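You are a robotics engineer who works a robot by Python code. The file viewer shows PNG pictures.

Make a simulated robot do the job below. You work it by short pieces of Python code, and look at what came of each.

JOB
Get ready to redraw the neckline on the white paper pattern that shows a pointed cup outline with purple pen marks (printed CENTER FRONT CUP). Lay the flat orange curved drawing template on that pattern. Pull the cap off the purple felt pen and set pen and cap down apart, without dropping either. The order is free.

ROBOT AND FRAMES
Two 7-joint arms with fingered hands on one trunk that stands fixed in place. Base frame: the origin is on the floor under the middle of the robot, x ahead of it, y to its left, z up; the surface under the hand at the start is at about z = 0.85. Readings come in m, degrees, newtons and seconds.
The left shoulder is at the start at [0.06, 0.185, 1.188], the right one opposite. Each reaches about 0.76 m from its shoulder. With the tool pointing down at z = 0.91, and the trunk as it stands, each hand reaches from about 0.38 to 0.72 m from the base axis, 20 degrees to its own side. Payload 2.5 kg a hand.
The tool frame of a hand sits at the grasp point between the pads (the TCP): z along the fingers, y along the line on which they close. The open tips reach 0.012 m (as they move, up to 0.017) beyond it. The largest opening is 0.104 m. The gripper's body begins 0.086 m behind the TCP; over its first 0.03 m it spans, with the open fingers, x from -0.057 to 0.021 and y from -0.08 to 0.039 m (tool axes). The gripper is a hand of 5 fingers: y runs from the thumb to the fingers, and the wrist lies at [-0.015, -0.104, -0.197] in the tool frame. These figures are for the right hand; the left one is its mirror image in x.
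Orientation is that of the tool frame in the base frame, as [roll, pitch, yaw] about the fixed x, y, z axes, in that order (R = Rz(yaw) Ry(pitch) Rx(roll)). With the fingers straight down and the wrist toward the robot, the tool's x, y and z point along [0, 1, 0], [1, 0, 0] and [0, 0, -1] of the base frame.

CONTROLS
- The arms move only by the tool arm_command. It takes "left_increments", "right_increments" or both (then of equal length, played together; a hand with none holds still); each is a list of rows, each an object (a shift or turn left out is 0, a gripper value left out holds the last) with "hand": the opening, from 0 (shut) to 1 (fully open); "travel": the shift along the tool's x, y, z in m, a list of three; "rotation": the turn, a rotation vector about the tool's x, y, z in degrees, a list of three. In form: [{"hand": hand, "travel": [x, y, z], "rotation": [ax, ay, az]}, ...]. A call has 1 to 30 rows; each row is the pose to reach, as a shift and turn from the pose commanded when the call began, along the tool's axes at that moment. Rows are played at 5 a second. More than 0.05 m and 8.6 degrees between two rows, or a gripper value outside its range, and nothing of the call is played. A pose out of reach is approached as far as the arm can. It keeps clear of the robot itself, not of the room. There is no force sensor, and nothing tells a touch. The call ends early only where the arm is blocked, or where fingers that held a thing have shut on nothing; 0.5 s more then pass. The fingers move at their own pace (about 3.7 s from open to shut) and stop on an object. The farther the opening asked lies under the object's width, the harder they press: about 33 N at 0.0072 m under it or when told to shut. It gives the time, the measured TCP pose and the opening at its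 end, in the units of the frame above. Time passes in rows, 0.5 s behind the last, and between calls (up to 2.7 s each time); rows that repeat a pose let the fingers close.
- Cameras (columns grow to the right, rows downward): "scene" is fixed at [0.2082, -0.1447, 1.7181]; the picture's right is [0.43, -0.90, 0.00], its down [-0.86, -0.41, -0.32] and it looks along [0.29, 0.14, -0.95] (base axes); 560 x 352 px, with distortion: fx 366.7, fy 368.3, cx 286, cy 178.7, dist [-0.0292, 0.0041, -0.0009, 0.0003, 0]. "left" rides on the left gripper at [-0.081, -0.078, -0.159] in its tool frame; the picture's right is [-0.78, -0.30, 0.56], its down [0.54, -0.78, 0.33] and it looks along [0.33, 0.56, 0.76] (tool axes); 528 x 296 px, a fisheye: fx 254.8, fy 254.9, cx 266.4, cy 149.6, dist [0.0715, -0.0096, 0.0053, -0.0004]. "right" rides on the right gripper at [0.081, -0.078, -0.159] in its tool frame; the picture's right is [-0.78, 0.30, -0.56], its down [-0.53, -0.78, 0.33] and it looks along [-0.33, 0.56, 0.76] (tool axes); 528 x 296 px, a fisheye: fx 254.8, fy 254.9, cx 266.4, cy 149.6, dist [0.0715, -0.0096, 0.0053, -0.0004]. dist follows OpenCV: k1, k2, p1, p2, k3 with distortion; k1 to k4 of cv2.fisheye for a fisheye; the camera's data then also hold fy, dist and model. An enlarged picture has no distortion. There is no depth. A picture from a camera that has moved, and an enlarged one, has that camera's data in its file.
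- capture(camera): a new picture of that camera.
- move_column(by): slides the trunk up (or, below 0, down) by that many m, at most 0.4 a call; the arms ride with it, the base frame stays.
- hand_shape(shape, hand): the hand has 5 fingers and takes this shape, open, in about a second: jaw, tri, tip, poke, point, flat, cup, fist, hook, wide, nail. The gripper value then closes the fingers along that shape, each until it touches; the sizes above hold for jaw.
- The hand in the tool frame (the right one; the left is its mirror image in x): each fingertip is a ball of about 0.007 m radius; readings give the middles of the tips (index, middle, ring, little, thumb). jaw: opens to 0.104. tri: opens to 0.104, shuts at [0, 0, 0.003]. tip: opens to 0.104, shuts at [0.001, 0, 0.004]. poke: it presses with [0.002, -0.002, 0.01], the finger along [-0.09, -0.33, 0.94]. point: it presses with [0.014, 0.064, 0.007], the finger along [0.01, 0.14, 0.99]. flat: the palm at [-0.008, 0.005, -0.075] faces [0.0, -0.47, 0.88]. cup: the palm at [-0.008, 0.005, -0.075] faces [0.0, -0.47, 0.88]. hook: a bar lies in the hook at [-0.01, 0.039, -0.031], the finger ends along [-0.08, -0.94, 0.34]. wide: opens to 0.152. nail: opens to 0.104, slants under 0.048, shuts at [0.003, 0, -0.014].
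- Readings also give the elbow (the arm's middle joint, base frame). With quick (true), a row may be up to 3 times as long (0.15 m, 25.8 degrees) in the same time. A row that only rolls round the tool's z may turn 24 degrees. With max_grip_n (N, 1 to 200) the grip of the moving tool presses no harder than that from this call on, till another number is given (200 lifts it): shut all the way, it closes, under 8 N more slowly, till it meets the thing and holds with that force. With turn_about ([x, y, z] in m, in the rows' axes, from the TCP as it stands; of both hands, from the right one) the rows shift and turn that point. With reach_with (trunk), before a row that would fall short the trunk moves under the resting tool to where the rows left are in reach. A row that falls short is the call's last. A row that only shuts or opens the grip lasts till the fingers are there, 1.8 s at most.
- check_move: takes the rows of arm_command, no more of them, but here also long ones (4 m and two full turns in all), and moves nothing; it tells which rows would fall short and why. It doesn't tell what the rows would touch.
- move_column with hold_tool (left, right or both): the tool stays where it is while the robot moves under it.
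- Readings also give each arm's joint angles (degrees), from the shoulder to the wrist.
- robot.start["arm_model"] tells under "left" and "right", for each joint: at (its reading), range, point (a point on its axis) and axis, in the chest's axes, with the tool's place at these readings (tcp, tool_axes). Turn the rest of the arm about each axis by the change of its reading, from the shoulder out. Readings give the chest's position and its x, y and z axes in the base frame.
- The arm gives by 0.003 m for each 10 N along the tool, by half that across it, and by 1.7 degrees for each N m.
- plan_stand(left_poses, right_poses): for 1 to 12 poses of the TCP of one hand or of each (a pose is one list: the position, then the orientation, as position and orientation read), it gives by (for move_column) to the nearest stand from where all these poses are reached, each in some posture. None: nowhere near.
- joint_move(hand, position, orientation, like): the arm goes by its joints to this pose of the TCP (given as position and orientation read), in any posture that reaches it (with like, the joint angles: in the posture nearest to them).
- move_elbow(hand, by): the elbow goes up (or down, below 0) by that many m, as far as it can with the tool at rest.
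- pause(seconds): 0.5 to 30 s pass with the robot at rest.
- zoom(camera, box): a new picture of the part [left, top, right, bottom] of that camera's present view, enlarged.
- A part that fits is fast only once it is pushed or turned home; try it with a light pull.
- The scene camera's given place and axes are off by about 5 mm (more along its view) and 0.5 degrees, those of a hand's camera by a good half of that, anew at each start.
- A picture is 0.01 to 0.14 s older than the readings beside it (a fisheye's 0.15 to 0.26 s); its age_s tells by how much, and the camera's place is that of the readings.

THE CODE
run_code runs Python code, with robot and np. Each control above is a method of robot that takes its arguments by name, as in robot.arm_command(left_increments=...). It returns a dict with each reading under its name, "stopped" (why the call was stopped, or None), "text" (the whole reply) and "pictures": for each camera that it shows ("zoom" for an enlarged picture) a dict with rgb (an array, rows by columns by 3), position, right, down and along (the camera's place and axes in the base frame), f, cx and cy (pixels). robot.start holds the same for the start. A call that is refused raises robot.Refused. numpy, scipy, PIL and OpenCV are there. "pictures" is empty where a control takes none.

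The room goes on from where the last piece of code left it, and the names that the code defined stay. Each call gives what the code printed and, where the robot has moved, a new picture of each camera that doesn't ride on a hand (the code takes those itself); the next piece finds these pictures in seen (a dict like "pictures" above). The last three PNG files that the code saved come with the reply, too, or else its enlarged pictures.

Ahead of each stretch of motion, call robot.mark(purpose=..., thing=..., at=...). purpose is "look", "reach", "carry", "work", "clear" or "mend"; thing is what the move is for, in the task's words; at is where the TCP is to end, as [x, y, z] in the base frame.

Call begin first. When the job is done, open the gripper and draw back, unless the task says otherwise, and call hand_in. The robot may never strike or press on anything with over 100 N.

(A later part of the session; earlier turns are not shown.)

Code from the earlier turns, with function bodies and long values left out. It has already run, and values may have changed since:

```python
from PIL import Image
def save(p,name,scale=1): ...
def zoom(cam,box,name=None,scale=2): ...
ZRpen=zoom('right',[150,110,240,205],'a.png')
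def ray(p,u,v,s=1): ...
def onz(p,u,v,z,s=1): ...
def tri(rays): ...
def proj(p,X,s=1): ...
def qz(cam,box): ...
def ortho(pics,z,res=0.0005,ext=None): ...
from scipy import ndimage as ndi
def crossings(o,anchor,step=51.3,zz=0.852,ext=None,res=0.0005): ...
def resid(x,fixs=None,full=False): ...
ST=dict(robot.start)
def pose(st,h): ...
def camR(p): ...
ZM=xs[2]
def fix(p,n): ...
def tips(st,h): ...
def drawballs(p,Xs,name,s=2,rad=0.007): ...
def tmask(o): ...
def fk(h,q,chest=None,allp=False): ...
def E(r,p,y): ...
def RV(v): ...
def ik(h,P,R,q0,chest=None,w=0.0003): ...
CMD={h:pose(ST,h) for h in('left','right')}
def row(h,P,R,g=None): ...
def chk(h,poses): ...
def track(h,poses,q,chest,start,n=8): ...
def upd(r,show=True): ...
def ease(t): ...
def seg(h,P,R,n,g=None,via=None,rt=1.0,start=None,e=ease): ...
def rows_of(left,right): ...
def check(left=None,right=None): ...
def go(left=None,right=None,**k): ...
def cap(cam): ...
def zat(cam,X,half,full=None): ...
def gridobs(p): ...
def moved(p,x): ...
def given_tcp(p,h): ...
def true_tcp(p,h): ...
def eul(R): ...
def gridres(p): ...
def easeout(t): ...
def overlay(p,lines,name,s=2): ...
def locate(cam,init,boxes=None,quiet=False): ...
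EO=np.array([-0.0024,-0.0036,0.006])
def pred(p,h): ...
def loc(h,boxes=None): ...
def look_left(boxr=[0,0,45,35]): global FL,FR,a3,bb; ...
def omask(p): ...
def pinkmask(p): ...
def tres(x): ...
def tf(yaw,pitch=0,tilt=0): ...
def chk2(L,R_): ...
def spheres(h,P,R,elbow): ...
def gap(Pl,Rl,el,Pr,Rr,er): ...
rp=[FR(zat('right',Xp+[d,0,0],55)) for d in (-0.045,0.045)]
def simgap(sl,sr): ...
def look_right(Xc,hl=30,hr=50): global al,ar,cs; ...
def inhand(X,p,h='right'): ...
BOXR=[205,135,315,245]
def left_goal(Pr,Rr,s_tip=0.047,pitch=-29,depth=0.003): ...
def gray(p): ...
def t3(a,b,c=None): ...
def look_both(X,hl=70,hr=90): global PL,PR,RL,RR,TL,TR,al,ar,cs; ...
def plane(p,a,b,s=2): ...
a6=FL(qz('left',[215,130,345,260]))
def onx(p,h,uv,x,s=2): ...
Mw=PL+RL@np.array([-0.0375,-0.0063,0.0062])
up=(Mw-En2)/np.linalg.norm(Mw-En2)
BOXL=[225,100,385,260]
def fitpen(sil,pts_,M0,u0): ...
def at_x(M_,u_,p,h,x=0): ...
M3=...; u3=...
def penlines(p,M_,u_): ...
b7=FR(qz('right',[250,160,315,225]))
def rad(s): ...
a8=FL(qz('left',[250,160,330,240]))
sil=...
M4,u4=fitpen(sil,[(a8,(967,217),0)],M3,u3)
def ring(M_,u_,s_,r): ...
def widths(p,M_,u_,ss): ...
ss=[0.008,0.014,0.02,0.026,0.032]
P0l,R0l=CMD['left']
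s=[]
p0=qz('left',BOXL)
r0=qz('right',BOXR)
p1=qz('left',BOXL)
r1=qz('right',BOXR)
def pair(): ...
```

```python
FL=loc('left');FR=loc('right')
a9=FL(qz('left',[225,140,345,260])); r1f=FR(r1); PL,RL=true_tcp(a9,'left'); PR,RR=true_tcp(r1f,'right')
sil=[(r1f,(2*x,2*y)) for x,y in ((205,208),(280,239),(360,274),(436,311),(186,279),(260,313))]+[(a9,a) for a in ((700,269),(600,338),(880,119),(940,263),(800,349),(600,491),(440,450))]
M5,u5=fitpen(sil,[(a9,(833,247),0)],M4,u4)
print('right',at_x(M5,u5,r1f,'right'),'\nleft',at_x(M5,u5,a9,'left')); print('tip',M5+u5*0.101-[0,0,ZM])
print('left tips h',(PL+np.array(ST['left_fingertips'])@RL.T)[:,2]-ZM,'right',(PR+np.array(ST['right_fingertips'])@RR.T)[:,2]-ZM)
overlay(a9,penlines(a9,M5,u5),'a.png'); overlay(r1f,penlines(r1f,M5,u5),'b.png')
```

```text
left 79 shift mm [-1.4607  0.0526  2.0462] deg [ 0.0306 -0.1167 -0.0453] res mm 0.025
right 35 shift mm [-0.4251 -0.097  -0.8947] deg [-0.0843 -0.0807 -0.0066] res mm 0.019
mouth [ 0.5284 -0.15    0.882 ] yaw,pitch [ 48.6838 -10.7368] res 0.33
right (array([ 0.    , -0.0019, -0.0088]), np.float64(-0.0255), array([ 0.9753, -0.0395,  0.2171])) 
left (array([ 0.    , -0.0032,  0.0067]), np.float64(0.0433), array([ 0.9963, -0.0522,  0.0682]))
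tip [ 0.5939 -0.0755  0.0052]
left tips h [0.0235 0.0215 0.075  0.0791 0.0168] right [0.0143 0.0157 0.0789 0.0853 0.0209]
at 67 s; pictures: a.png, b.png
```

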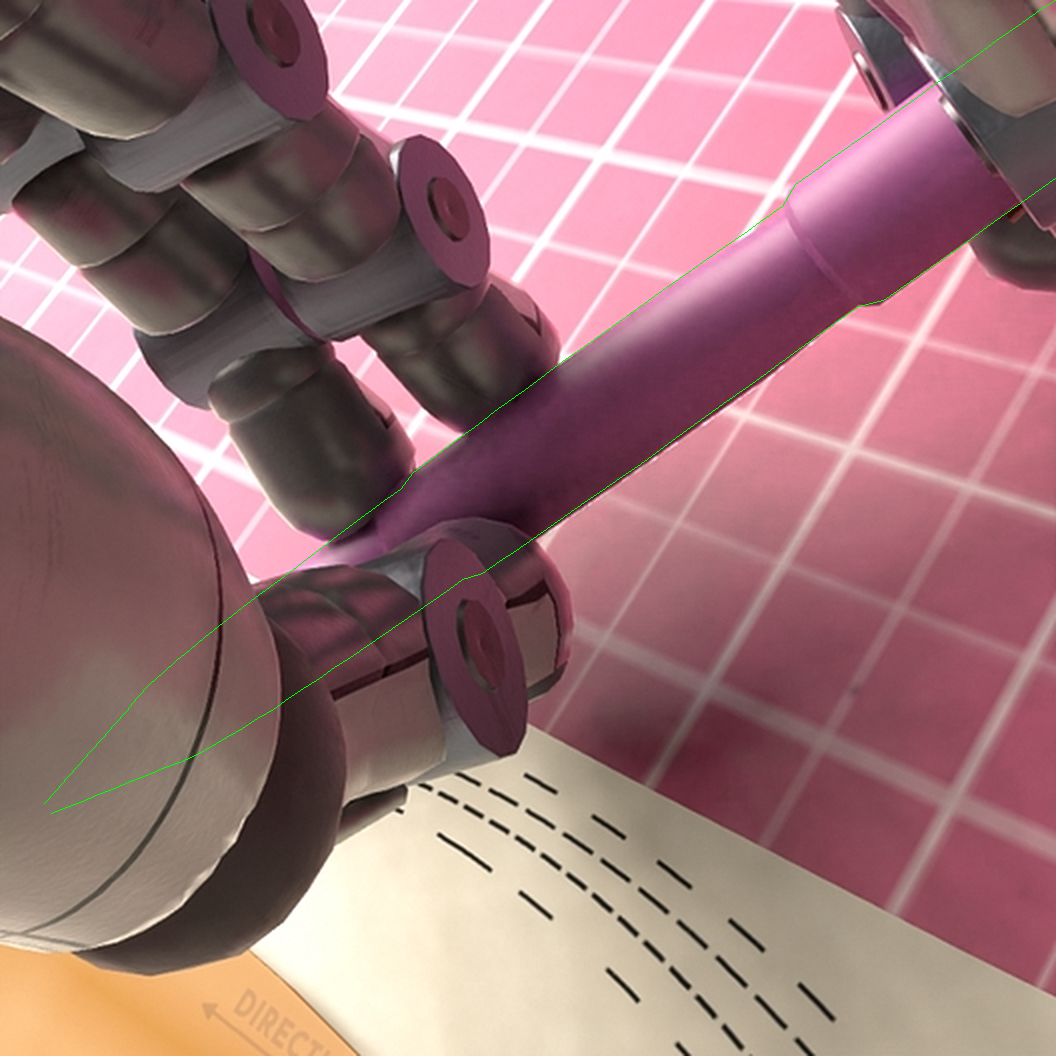

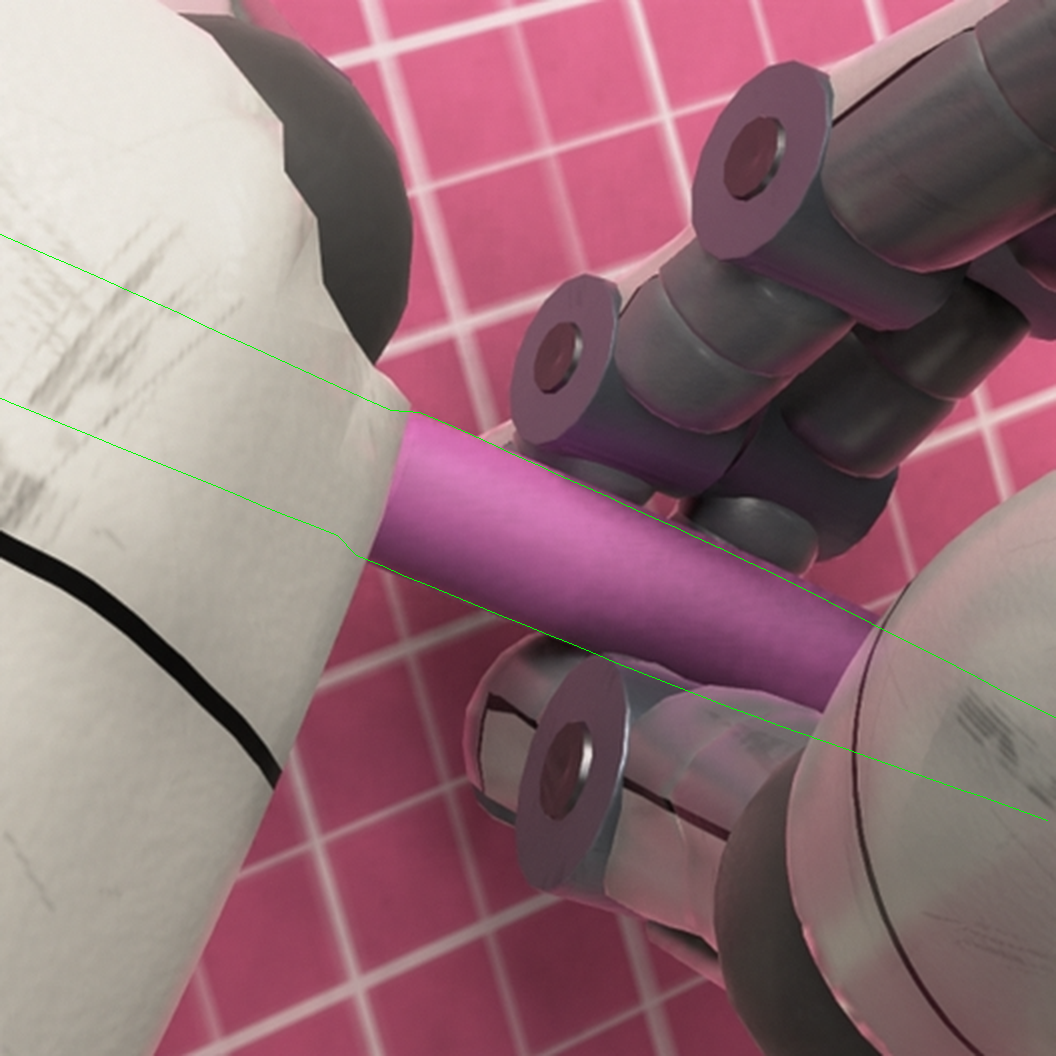

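```python
P0r,R0r=CMD['right']
robot.mark(purpose='work',thing='cap of the purple felt pen (pull it off)',at=(P0r-u5*0.05).tolist())
p0,r0=p1,r1
go(right=[(P0r-u5*d,R0r,0.0) for d in (0.002,0.006,0.010,0.012,0.0125)],max_grip_n=8)
p1=qz('left',BOXL); r1=qz('right',BOXR); pair()
```

```text
time_s: 67.9
left_position: [0.56, -0.1155, 0.8747]
left_orientation: [158.1, 5.9, 47.3]
left_grip_width: 0.0045
left_shape: tri
left_fingertips: [[-0.009, 0.0088, 0.0043], [0.0093, 0.0069, 0.0037], [0.0252, -0.0045, -0.0652], [0.0373, -0.0057, -0.0715], [0.0002, -0.0118, 0.0023]]
left_joint angles: [70.2, 16.0, -75.6, 80.0, 49.5, -38.4, 30.5]
left_elbow: [0.3088, 0.2426, 1.0023]
right_position: [0.5061, -0.1734, 0.8732]
right_orientation: [-161.8, -0.5, 42.7]
right_grip_width: 0.0009
right_shape: tri
right_fingertips: [[0.0074, 0.0049, 0.0049], [-0.0068, 0.0046, 0.0028], [-0.0244, -0.0054, -0.0618], [-0.0368, -0.0072, -0.0668], [0.0, -0.0087, 0.0022]]
right_joint angles: [100.7, 37.9, -104.4, 87.7, -100.1, 84.4, -82.2]
right_elbow: [0.2818, -0.333, 1.1236]
right joints allow a turn about the tool's z of: [70.0, -70.0]
trunk travel left (down, up): [-0.483, 0.457]
chest position: [0.001, 0.0002, 1.0871]
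chest axes: [[1.0, 0.0, 0.0], [0.0, 1.0, 0.0], [0.0, 0.0, 1.0]]
STOPPED None cmd [ 0.5598 -0.114   0.8771] [ 0.5061 -0.1717  0.8741]
at 68 s; pictures: scene, a.png, b.png
```

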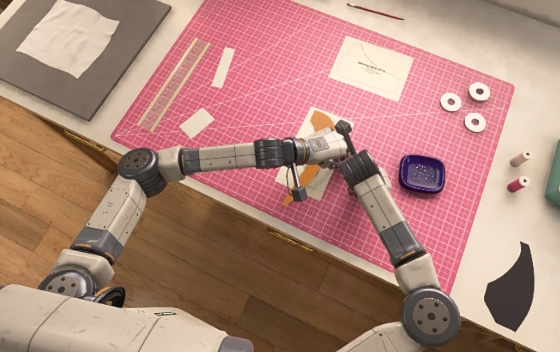

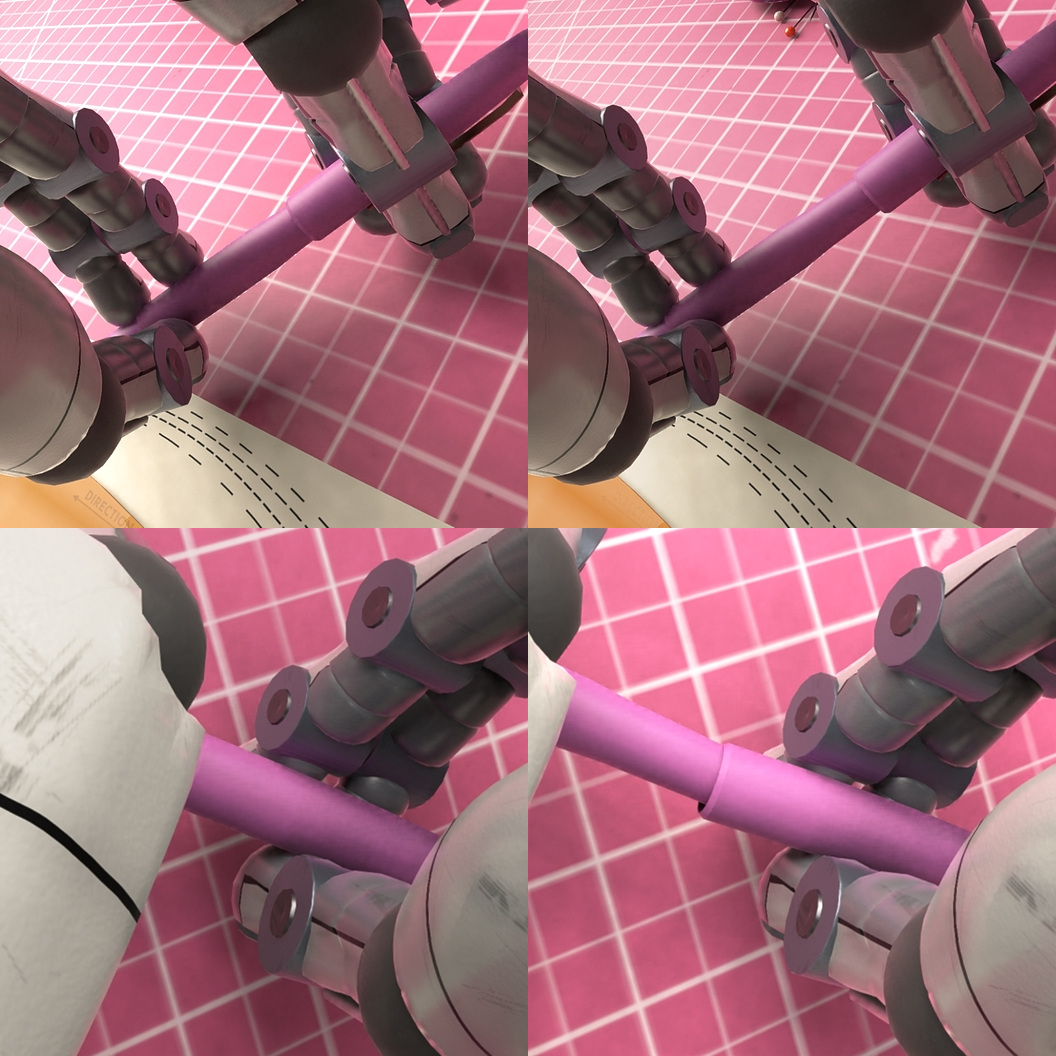

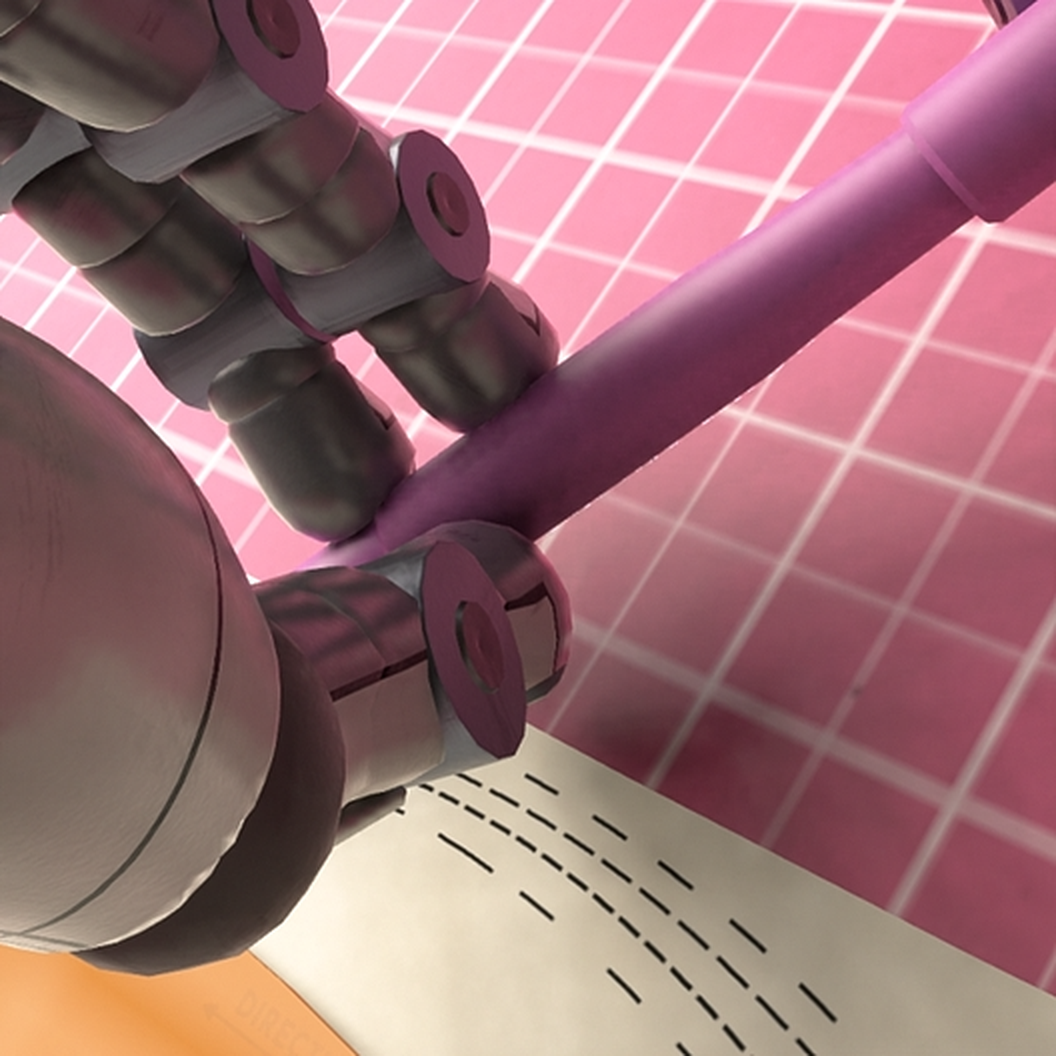

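```python
go(right=seg('right',P0r-u5*0.056,R0r,8))
FL=loc('left');FR=loc('right'); look_both(M5-u5*0.035,120,110)
```

```text
time_s: 70.2
left_position: [0.5601, -0.1154, 0.8747]
left_orientation: [158.1, 5.9, 47.3]
left_grip_width: 0.0046
left_shape: tri
left_fingertips: [[-0.0087, 0.0075, 0.0045], [0.0086, 0.0077, 0.0036], [0.0252, -0.0045, -0.0652], [0.0373, -0.0057, -0.0715], [0.0008, -0.0125, 0.0033]]
left_joint angles: [70.1, 16.0, -75.6, 79.9, 49.5, -38.3, 30.5]
left_elbow: [0.3088, 0.2426, 1.0023]
right_position: [0.4786, -0.2046, 0.8837]
right_orientation: [-161.8, -0.5, 42.7]
right_grip_width: 0.001
right_shape: tri
right_fingertips: [[0.0074, 0.0049, 0.0049], [-0.0068, 0.0046, 0.0028], [-0.0244, -0.0054, -0.0618], [-0.0368, -0.0072, -0.0668], [-0.0009, -0.0084, 0.0024]]
right_joint angles: [104.5, 47.0, -106.5, 97.5, -99.8, 84.9, -82.0]
right_elbow: [0.2511, -0.3696, 1.1306]
right joints allow a turn about the tool's z of: [80.0, -70.0]
trunk travel left (down, up): [-0.483, 0.457]
chest position: [0.001, 0.0002, 1.0873]
chest axes: [[1.0, 0.0, 0.0], [0.0, 1.0, 0.0], [0.0, 0.0, 1.0]]
STOPPED None cmd [ 0.5598 -0.114   0.8771] [ 0.4779 -0.2038  0.8822]
left 89 shift mm [-1.4457  0.0171  2.0587] deg [ 0.0479 -0.1125 -0.0772] res mm 0.016
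right 48 shift mm [ 1.0103 -0.7767  0.1044] deg [ 0.1309 -0.1315 -0.0481] res mm 0.022
right true [ 0.478  -0.2061  0.8829] [-161.8407   -0.5048   42.5243] left true [ 0.5598 -0.1142  0.8752] [158.1077   5.9664  47.3086]
at 70 s; pictures: scene, a.png, b.png, c.png
```

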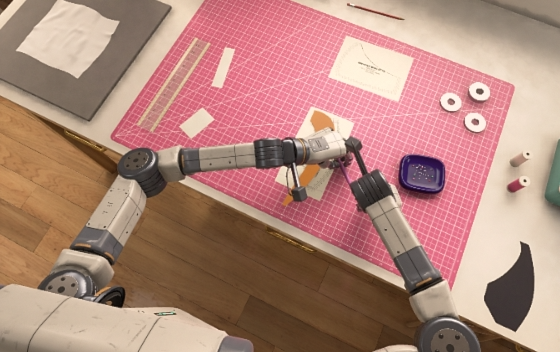

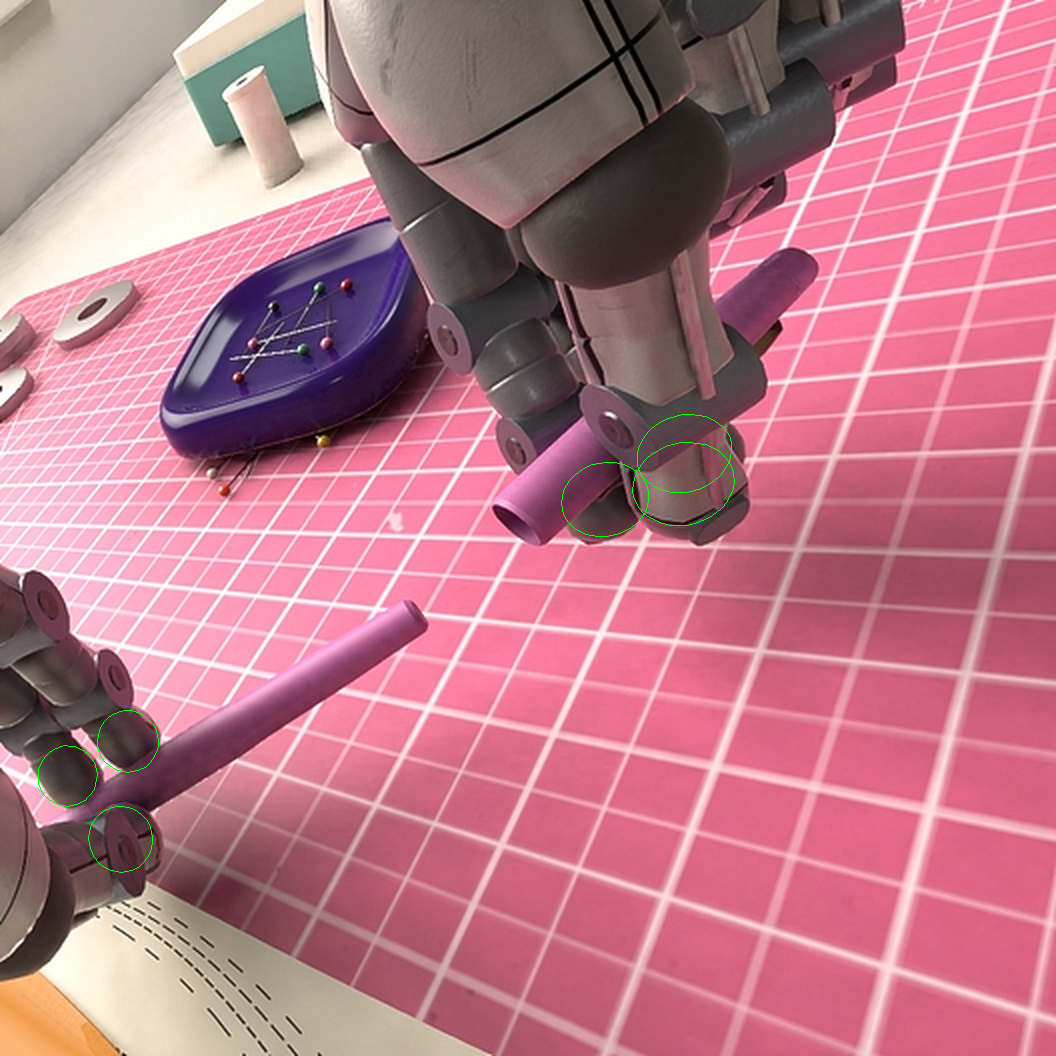

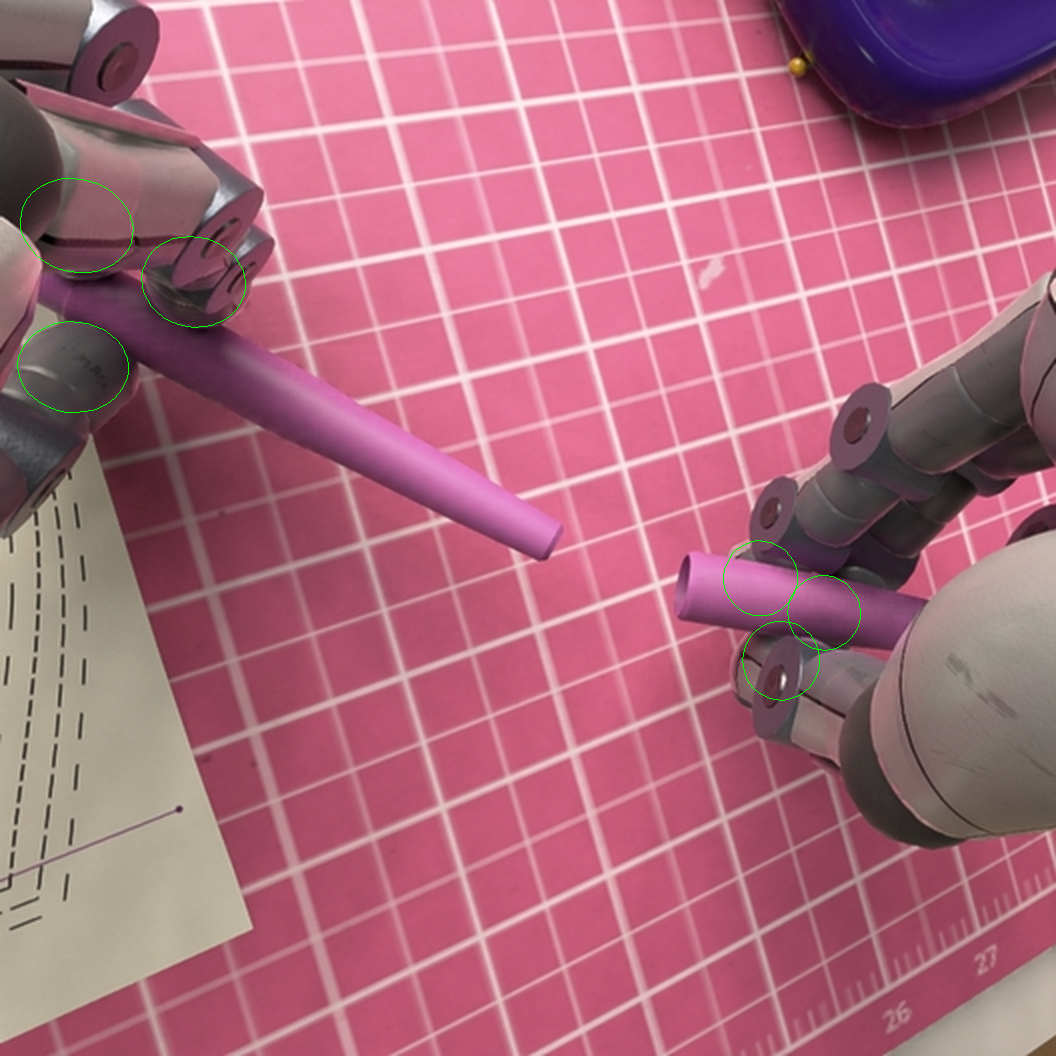

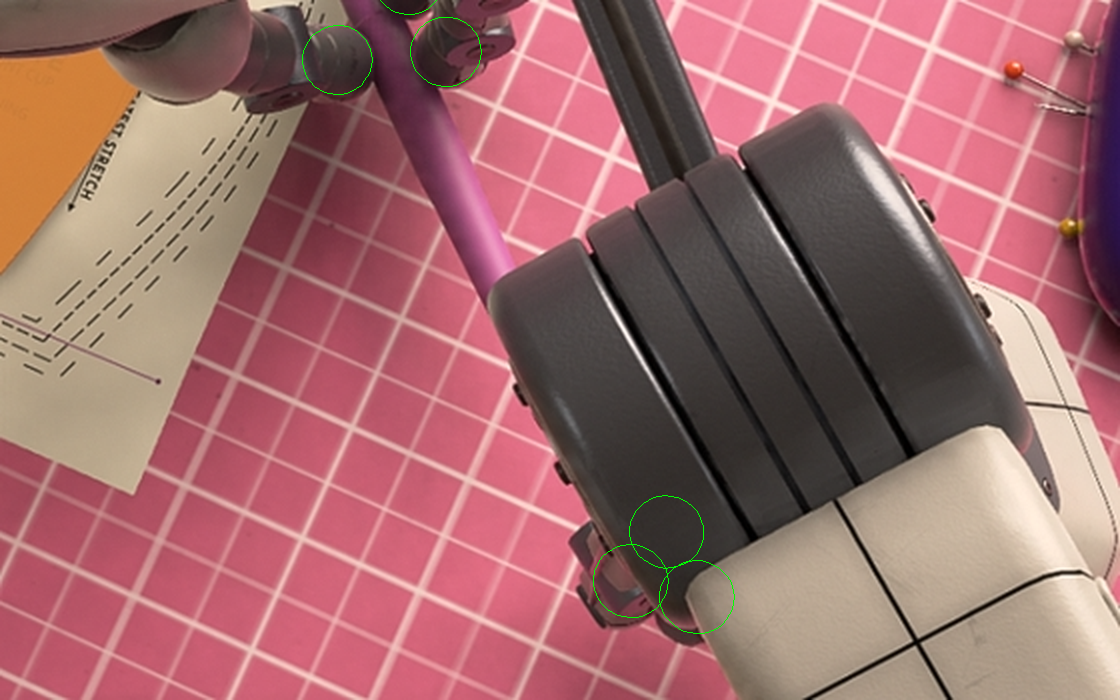

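```python
Cm,e=tri([ray(al,513,525,2),ray(ar,684,586,2)]); print('cap mouth in right',inhand(Cm,ar),e)
Br,e=tri([ray(al,417,611,2),ray(ar,554,543,2)]); print('rear in left',inhand(Br,al,'left'),e)
o1,n1=plane(al,(417,611),(200,758)); o2,n2=plane(ar,(554,543),(250,381)); ub=np.cross(n1,n2); ub/=np.linalg.norm(ub); ub*=np.sign(ub@u5)
print(at_x(Br,ub,al,'left')); BrH=inhand(Br,al,'left'); ubH=RL.T@ub
Pcap=np.array([0.48,-0.325,0.8662]); Rcap=tf(45,-0.5)
robot.mark(purpose='carry',thing='cap of the purple felt pen',at=Pcap.tolist())
s=seg('right',Pcap,Rcap,14,via=[[0.465,-0.24,0.880],[0.48,-0.325,0.877]])
r0=qz('right',BOXR)
if check(right=s): go(right=s)
FL=loc('left');FR=loc('right')
r1=qz('right',BOXR); PR,RR=true_tcp(FR(r1),'right'); print(PR-EO,eul(RR),(PR+np.array(ST['right_fingertips'])@RR.T)[:,2]-ZM)
Image.fromarray(np.hstack([r0['rgb'],r1['rgb']]).astype(np.uint8)).save('a.png')
save(zat('left',PR,40),'b.png',2); save(qz('left',[225,140,345,260]),'c.png',1)
```

```text
cap mouth in right [ 0.0249 -0.0083 -0.0036] [0.0003 0.0003]
rear in left [-0.0765 -0.0045 -0.0016] [0.0001 0.0001]
(array([ 0.    , -0.0037,  0.0106]), np.float64(0.0775), array([0.9876, 0.01  , 0.1568]))
every row is in reach
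right fingertips at the last pose, as now bent (base frame): [[0.489, -0.324, 0.863], [0.477, -0.334, 0.864], [0.459, -0.339, 0.929], [0.449, -0.346, 0.934], [0.474, -0.321, 0.865]]
time_s: 73.2
left_position: [0.56, -0.1155, 0.8747]
left_orientation: [158.1, 5.9, 47.3]
left_grip_width: 0.0043
left_shape: tri
left_fingertips: [[-0.0094, 0.0083, 0.004], [0.0086, 0.0077, 0.0036], [0.0252, -0.0045, -0.0652], [0.0373, -0.0057, -0.0715], [0.0008, -0.0125, 0.0033]]
left_joint angles: [70.1, 16.0, -75.6, 79.9, 49.5, -38.3, 30.5]
left_elbow: [0.3088, 0.2426, 1.0023]
right_position: [0.4798, -0.326, 0.8674]
right_orientation: [179.8, 0.1, 45.0]
right_grip_width: 0.0
right_shape: tri
right_fingertips: [[0.0074, 0.0049, 0.0049], [-0.0068, 0.0046, 0.0028], [-0.0244, -0.0054, -0.0618], [-0.0368, -0.0072, -0.0668], [-0.0012, -0.0076, 0.0024]]
right_joint angles: [104.2, 63.9, -112.6, 107.9, -124.9, 79.7, -85.2]
right_elbow: [0.1953, -0.4212, 1.1126]
right joints allow a turn about the tool's z of: [120.0, -60.0]
trunk travel left (down, up): [-0.483, 0.457]
chest position: [0.001, 0.0002, 1.0873]
chest axes: [[1.0, 0.0, 0.0], [0.0, 1.0, 0.0], [0.0, 0.0, 1.0]]
STOPPED None cmd [ 0.5598 -0.114   0.8771] [ 0.48   -0.325   0.8662]
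left 104 shift mm [-1.3674  0.1122  2.0743] deg [ 0.0462 -0.1148 -0.0781] res mm 0.022
right 71 shift mm [ 0.2029  0.2622 -0.2467] deg [-0.1731  0.1013  0.1206] res mm 0.023
[ 0.4792 -0.3278  0.8667] [179.815    0.2814  44.9932] [0.0098 0.012  0.0767 0.0817 0.0123]
at 73 s; pictures: scene, a.png, b.png, c.png
```

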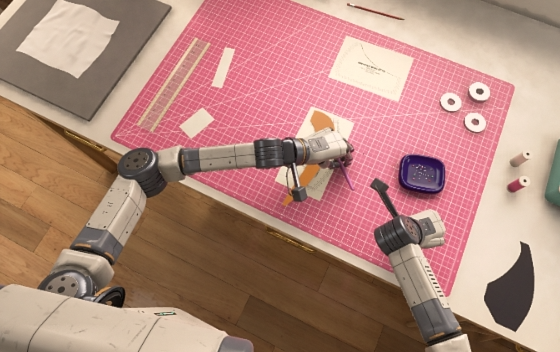

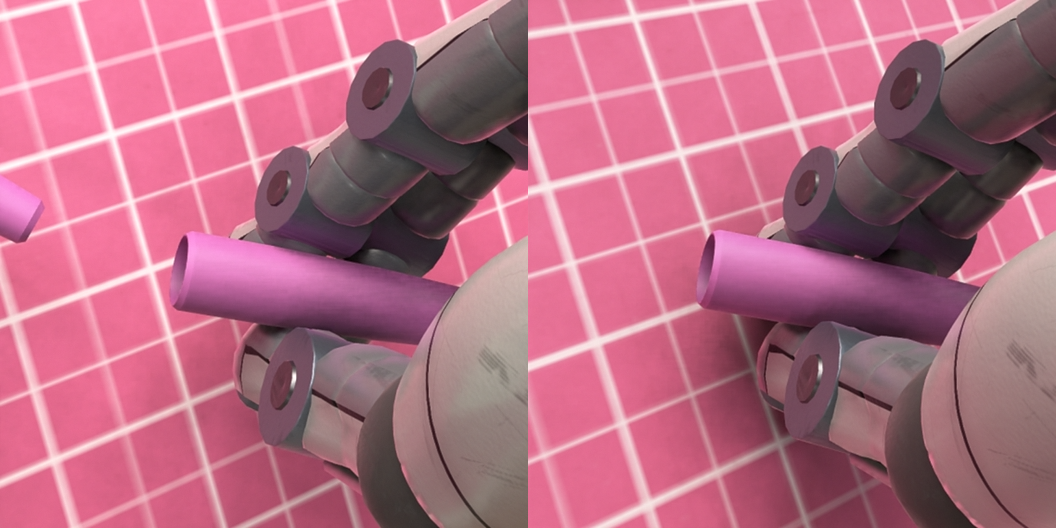

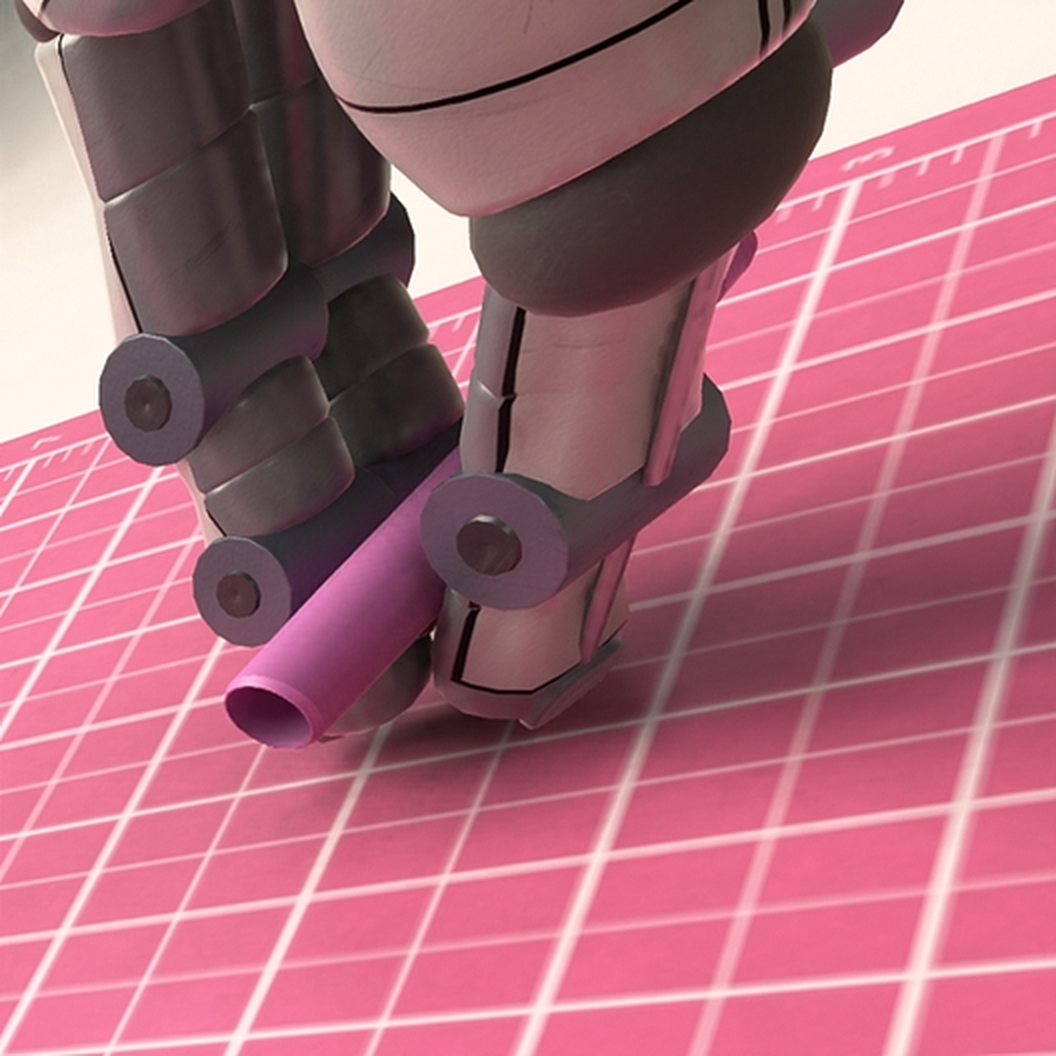

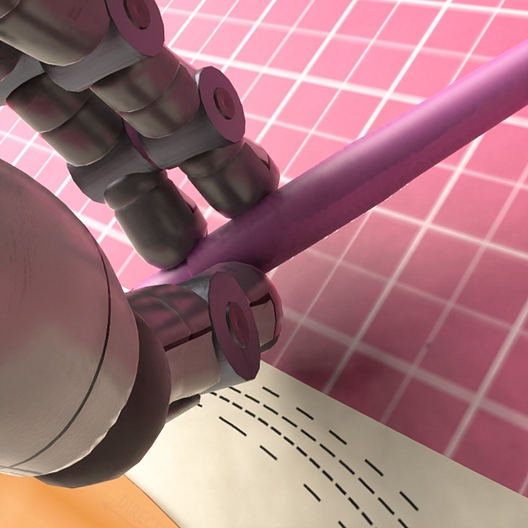

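```python
Pq=Pcap-[0,0,0.0008]
go(right=[(Pq,Rcap,w/0.104) for w in (0.0045,0.008,0.0115,0.015,0.026)])
FL=loc('left');FR=loc('right')
save(qz('right',BOXR),'a.png',1); save(zat('left',PR,40),'b.png',1)
```

```text
time_s: 75.3
left_position: [0.56, -0.1155, 0.8747]
left_orientation: [158.1, 5.9, 47.3]
left_grip_width: 0.0036
left_shape: tri
left_fingertips: [[-0.009, 0.0087, 0.0053], [0.0086, 0.0077, 0.0036], [0.0252, -0.0045, -0.0652], [0.0373, -0.0057, -0.0715], [0.0008, -0.0125, 0.0033]]
left_joint angles: [70.1, 16.0, -75.6, 79.9, 49.5, -38.3, 30.5]
left_elbow: [0.3088, 0.2426, 1.0023]
right_position: [0.4791, -0.3256, 0.8664]
right_orientation: [179.8, 0.1, 45.0]
right_grip_width: 0.0269
right_shape: tri
right_fingertips: [[0.0079, 0.0202, 0.0048], [-0.0077, 0.0203, 0.0036], [-0.0253, -0.0067, -0.0544], [-0.0358, -0.0078, -0.0611], [0.0001, -0.0211, 0.0029]]
right_joint angles: [104.1, 63.9, -112.6, 107.8, -125.0, 79.6, -85.2]
right_elbow: [0.1953, -0.4212, 1.1126]
right joints allow a turn about the tool's z of: [120.0, -60.0]
trunk travel left (down, up): [-0.483, 0.457]
chest position: [0.001, 0.0002, 1.0873]
chest axes: [[1.0, 0.0, 0.0], [0.0, 1.0, 0.0], [0.0, 0.0, 1.0]]
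STOPPED None cmd [ 0.5598 -0.114   0.8771] [ 0.48   -0.325   0.8654]
left 99 shift mm [-1.4991  0.1017  2.0831] deg [ 0.0482 -0.1146 -0.0766] res mm 0.02
right 66 shift mm [ 0.7889 -0.7711 -0.8099] deg [-0.0363 -0.061  -0.1526] res mm 0.02
at 75 s; pictures: scene, a.png, b.png
```

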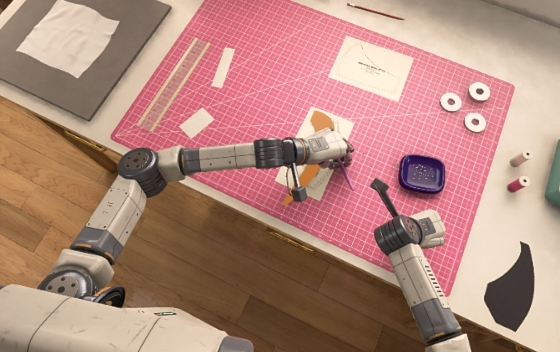

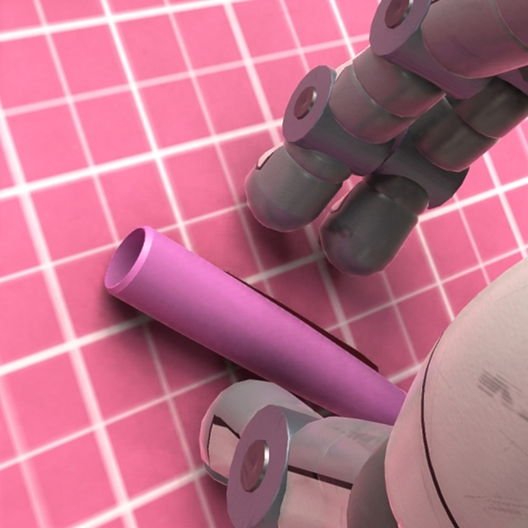

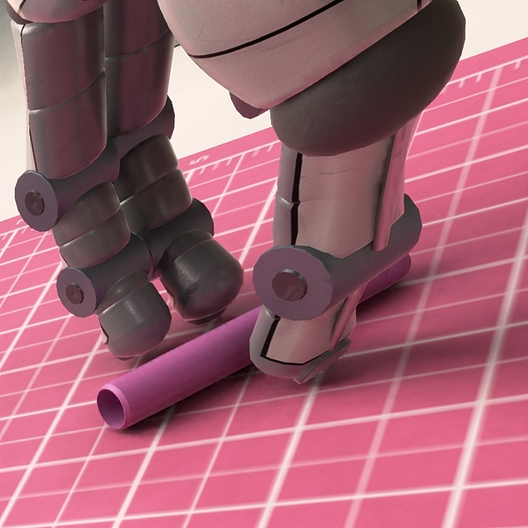

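```python
Pe=np.array([0.48,-0.36,0.97])
robot.mark(purpose='clear',thing='cap of the purple felt pen',at=Pe.tolist())
s0=seg('right',Pe,Rcap,11,g=0.06/0.104,via=[Pq+[0,0,0.06]])
s=[(p,tf(45+20*ease(np.clip((i-2)/8,0,1)),-0.5),g_) for i,(p,_,g_) in enumerate(s0)]
if check(right=s): go(right=s)
FL=loc('left');FR=loc('right'); look_both(M5+u5*0.02,110,75)
```

```text
every row is in reach
right fingertips at the last pose, as now bent (base frame): [[0.502, -0.362, 0.967], [0.495, -0.376, 0.967], [0.463, -0.38, 1.026], [0.458, -0.39, 1.033], [0.461, -0.352, 0.968]]
time_s: 78.0
left_position: [0.56, -0.1155, 0.8747]
left_orientation: [158.1, 5.9, 47.3]
left_grip_width: 0.0034
left_shape: tri
left_fingertips: [[-0.009, 0.0087, 0.0053], [0.0086, 0.0077, 0.0036], [0.0252, -0.0045, -0.0652], [0.0373, -0.0057, -0.0715], [0.0008, -0.0125, 0.0033]]
left_joint angles: [70.1, 16.0, -75.6, 79.9, 49.5, -38.3, 30.5]
left_elbow: [0.3088, 0.2426, 1.0023]
right_position: [0.4802, -0.3607, 0.9718]
right_orientation: [179.7, 0.2, 64.8]
right_grip_width: 0.0576
right_shape: tri
right_fingertips: [[0.0077, 0.036, 0.0048], [-0.0074, 0.0367, 0.0038], [-0.0253, -0.0067, -0.0544], [-0.0358, -0.0078, -0.0611], [0.0, -0.0379, 0.0033]]
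right_joint angles: [118.3, 73.6, -106.8, 103.8, -110.7, 76.8, -123.8]
right_elbow: [0.1474, -0.4369, 1.1273]
right joints allow a turn about the tool's z of: [120.0, -30.0]
trunk travel left (down, up): [-0.483, 0.457]
chest position: [0.001, 0.0002, 1.0873]
chest axes: [[1.0, 0.0, 0.0], [0.0, 1.0, 0.0], [0.0, 0.0, 1.0]]
STOPPED None cmd [ 0.5598 -0.114   0.8771] [ 0.48 -0.36  0.97]
left 107 shift mm [-1.5269  0.1144  2.0957] deg [ 0.0491 -0.1191 -0.0746] res mm 0.024
right 167 shift mm [-1.1512  0.9541 -0.8546] deg [-0.047   0.0535 -0.0844] res mm 0.023
right true [ 0.4804 -0.3605  0.9705] [179.7014   0.2086  64.743 ] left true [ 0.5598 -0.1142  0.8752] [158.1046   5.9613  47.3054]
at 78 s; pictures: scene, a.png, b.png, c.png
```

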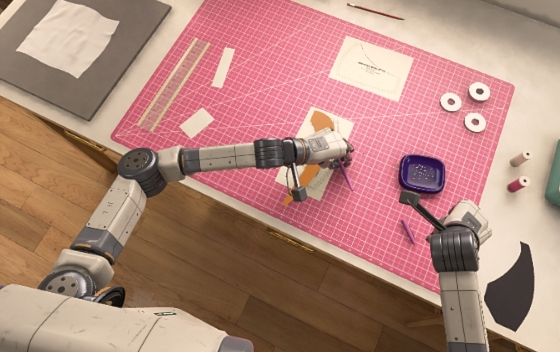

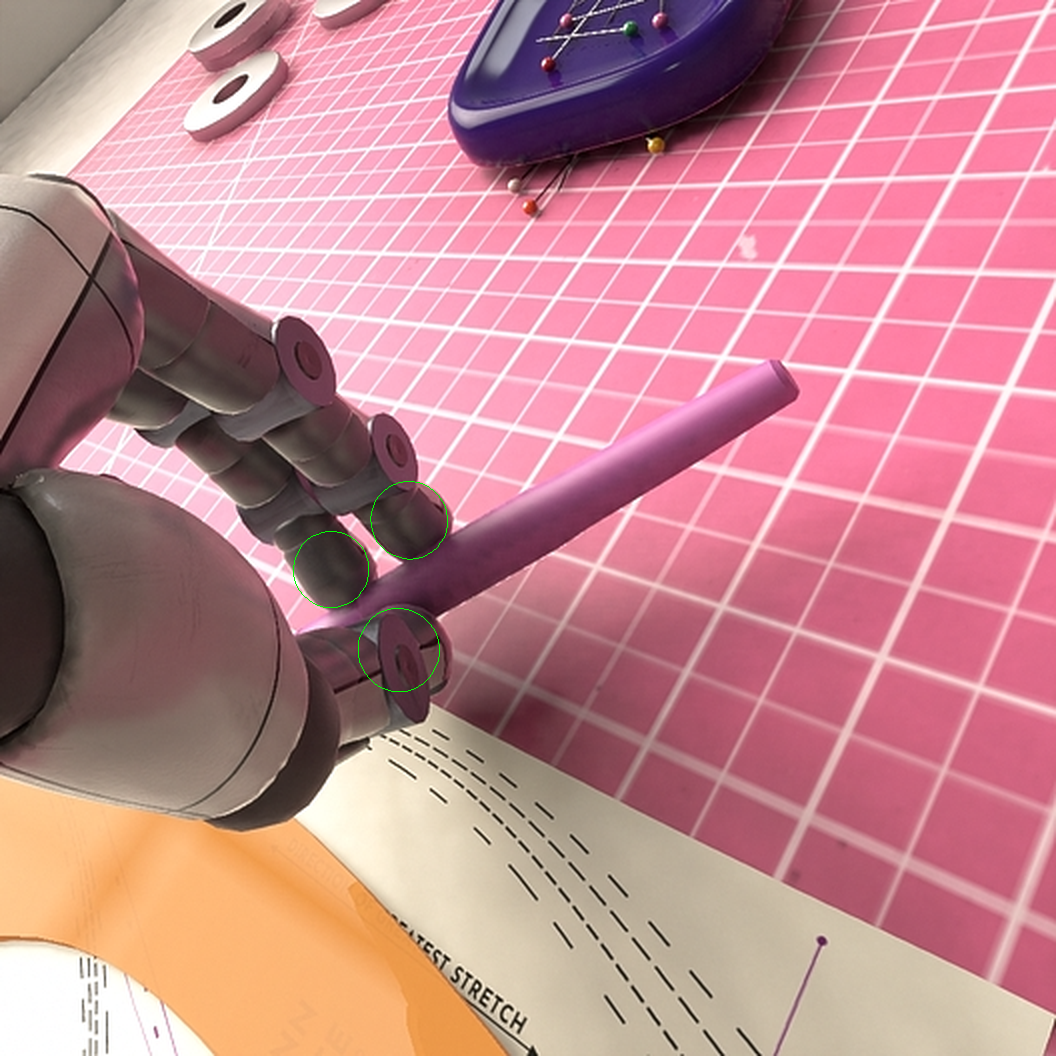

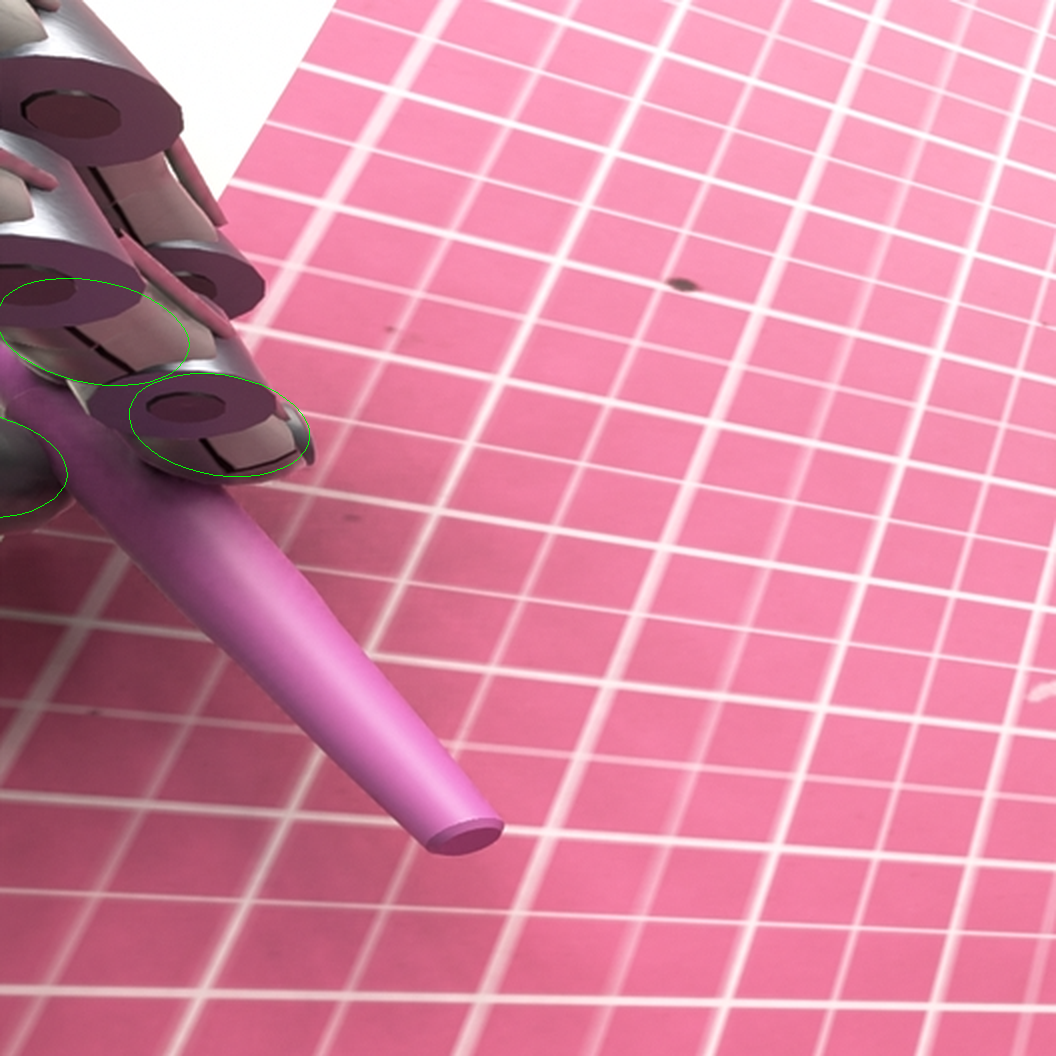

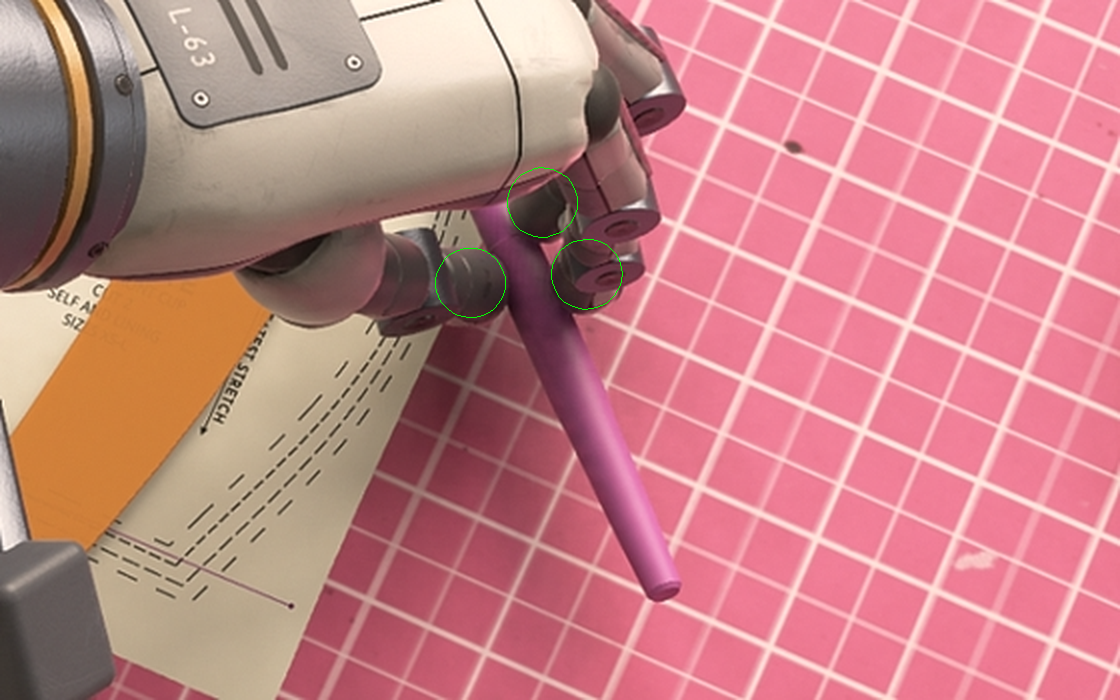

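```python
Br=t3((787,380),(468,839),(665,592))
ns=[plane(al,(787,380),(506,549))[1],plane(ar,(468,839),(222,566))[1],plane(cs,(665,592),(557,350))[1]]
ub=np.linalg.svd(np.array(ns))[2][-1]; ub*=np.sign(ub@u5); print(ub,np.array(ns)@ub)
G_,s_,d_=at_x(Br,ub,al,'left'); print(G_,s_,d_,'tip h',(Br+ub*0.135)[2]-ZM)
BrH=inhand(Br,al,'left'); TipH=BrH+d_*0.135
tilt=np.degrees(np.arcsin(d_[2]))
Rd=tf(42,-0.5,min(tilt,5)*0.8); print('pen dir',Rd@d_)
Pd=np.array([0.538,-0.170,0.8668])
P0l,R0l=CMD['left']
s=seg('left',Pd,Rd,16,via=[P0l+[0,0,0.002],Pd+[0,0,0.011]],rt=0.8)
for p,R_,_ in s[::2]+[s[-1]]:
    p=p+[0,0,-0.0012-0.852]; print(p[:2],'tip',(p+R_@TipH),'rear',(p+R_@BrH)[2].round(4),'balls',(p+np.array(ST['left_fingertips'])[[0,1,4]]@R_.T)[:,2])
simgap(s,[CMD['right']]*len(s)); check(left=s)
```

```text
[ 0.5018 -0.1704  0.8848] [0.0001 0.0001 0.0002]
[ 0.721   0.6664 -0.19  ] [ 0.0009  0.0012 -0.0019]
[ 0.     -0.0034  0.0106] 0.0769 [0.9931 0.0398 0.1102] tip h 0.0012368057914574626
pen dir [ 0.7688  0.6382 -0.0403]
[ 0.5598 -0.1141] tip [ 0.6017 -0.0768  0.002 ] rear 0.0274 balls [0.0231 0.0226 0.0163]
[ 0.5593 -0.1154] tip [ 0.6012 -0.0776  0.0035] rear 0.0263 balls [0.0229 0.0228 0.0171]
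[ 0.5569 -0.1217] tip [ 0.5989 -0.0831  0.0056] rear 0.0242 balls [0.0221 0.0228 0.0183]
[ 0.5519 -0.1343] tip [ 0.5943 -0.095   0.0073] rear 0.0212 balls [0.0205 0.022  0.0189]
[ 0.5459 -0.1498] tip [ 0.5886 -0.11    0.0077] rear 0.0172 balls [0.0178 0.02   0.0183]
[ 0.541  -0.1624] tip [ 0.5839 -0.1224  0.0063] rear 0.0128 balls [0.0142 0.0169 0.0162]
[ 0.5385 -0.1687] tip [ 0.5816 -0.1286  0.0035] rear 0.0089 balls [0.0106 0.0135 0.0131]
[ 0.538 -0.17 ] tip [ 0.581  -0.1299  0.001 ] rear 0.0065 balls [0.0081 0.011  0.0106]
[ 0.538 -0.17 ] tip [ 0.581  -0.13    0.0007] rear 0.0061 balls [0.0078 0.0107 0.0103]
1 ('cam', 'cam') 0.158 [ 71.  15. -76.  79.  52. -40.  29.] [ 118.   74. -107.  104. -111.   76. -124.] [0.31 0.24 1.01] 0.0
3 ('cam', 'cam') 0.146 [ 74.  13. -77.  77.  55. -43.  26.] [ 118.   74. -107.  104. -111.   76. -124.] [0.32 0.23 1.02] 0.0
5 ('cam', 'cam') 0.126 [ 77.   9. -78.  72.  59. -48.  23.] [ 118.   74. -107.  104. -111.   76. -124.] [0.32 0.21 1.03] 0.0
7 ('cam', 'cam') 0.104 [ 79.   3. -79.  66.  61. -53.  20.] [ 118.   74. -107.  104. -111.   76. -124.] [0.33 0.18 1.04] 0.0
9 ('cam', 'cam') 0.086 [ 81.  -3. -80.  59.  64. -56.  17.] [ 118.   74. -107.  104. -111.   76. -124.] [0.33 0.15 1.05] 0.0
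11 ('cam', 'cam') 0.077 [ 82.  -7. -80.  54.  65. -58.  15.] [ 118.   74. -107.  104. -111.   76. -124.] [0.32 0.13 1.05] 0.0
13 ('cam', 'cam') 0.078 [ 82.  -8. -81.  53.  65. -58.  14.] [ 118.   74. -107.  104. -111.   76. -124.] [0.32 0.13 1.05] 0.0
15 ('cam', 'cam') 0.078 [ 82.  -8. -81.  53.  64. -58.  15.] [ 118.   74. -107.  104. -111.   76. -124.] [0.32 0.13 1.05] 0.0
every row is in reach
left fingertips at the last pose, as now bent (base frame): [[0.536, -0.182, 0.86], [0.55, -0.17, 0.862], [0.55, -0.153, 0.933], [0.557, -0.143, 0.939], [0.53, -0.16, 0.863]]
at 78 s; pictures: scene
```

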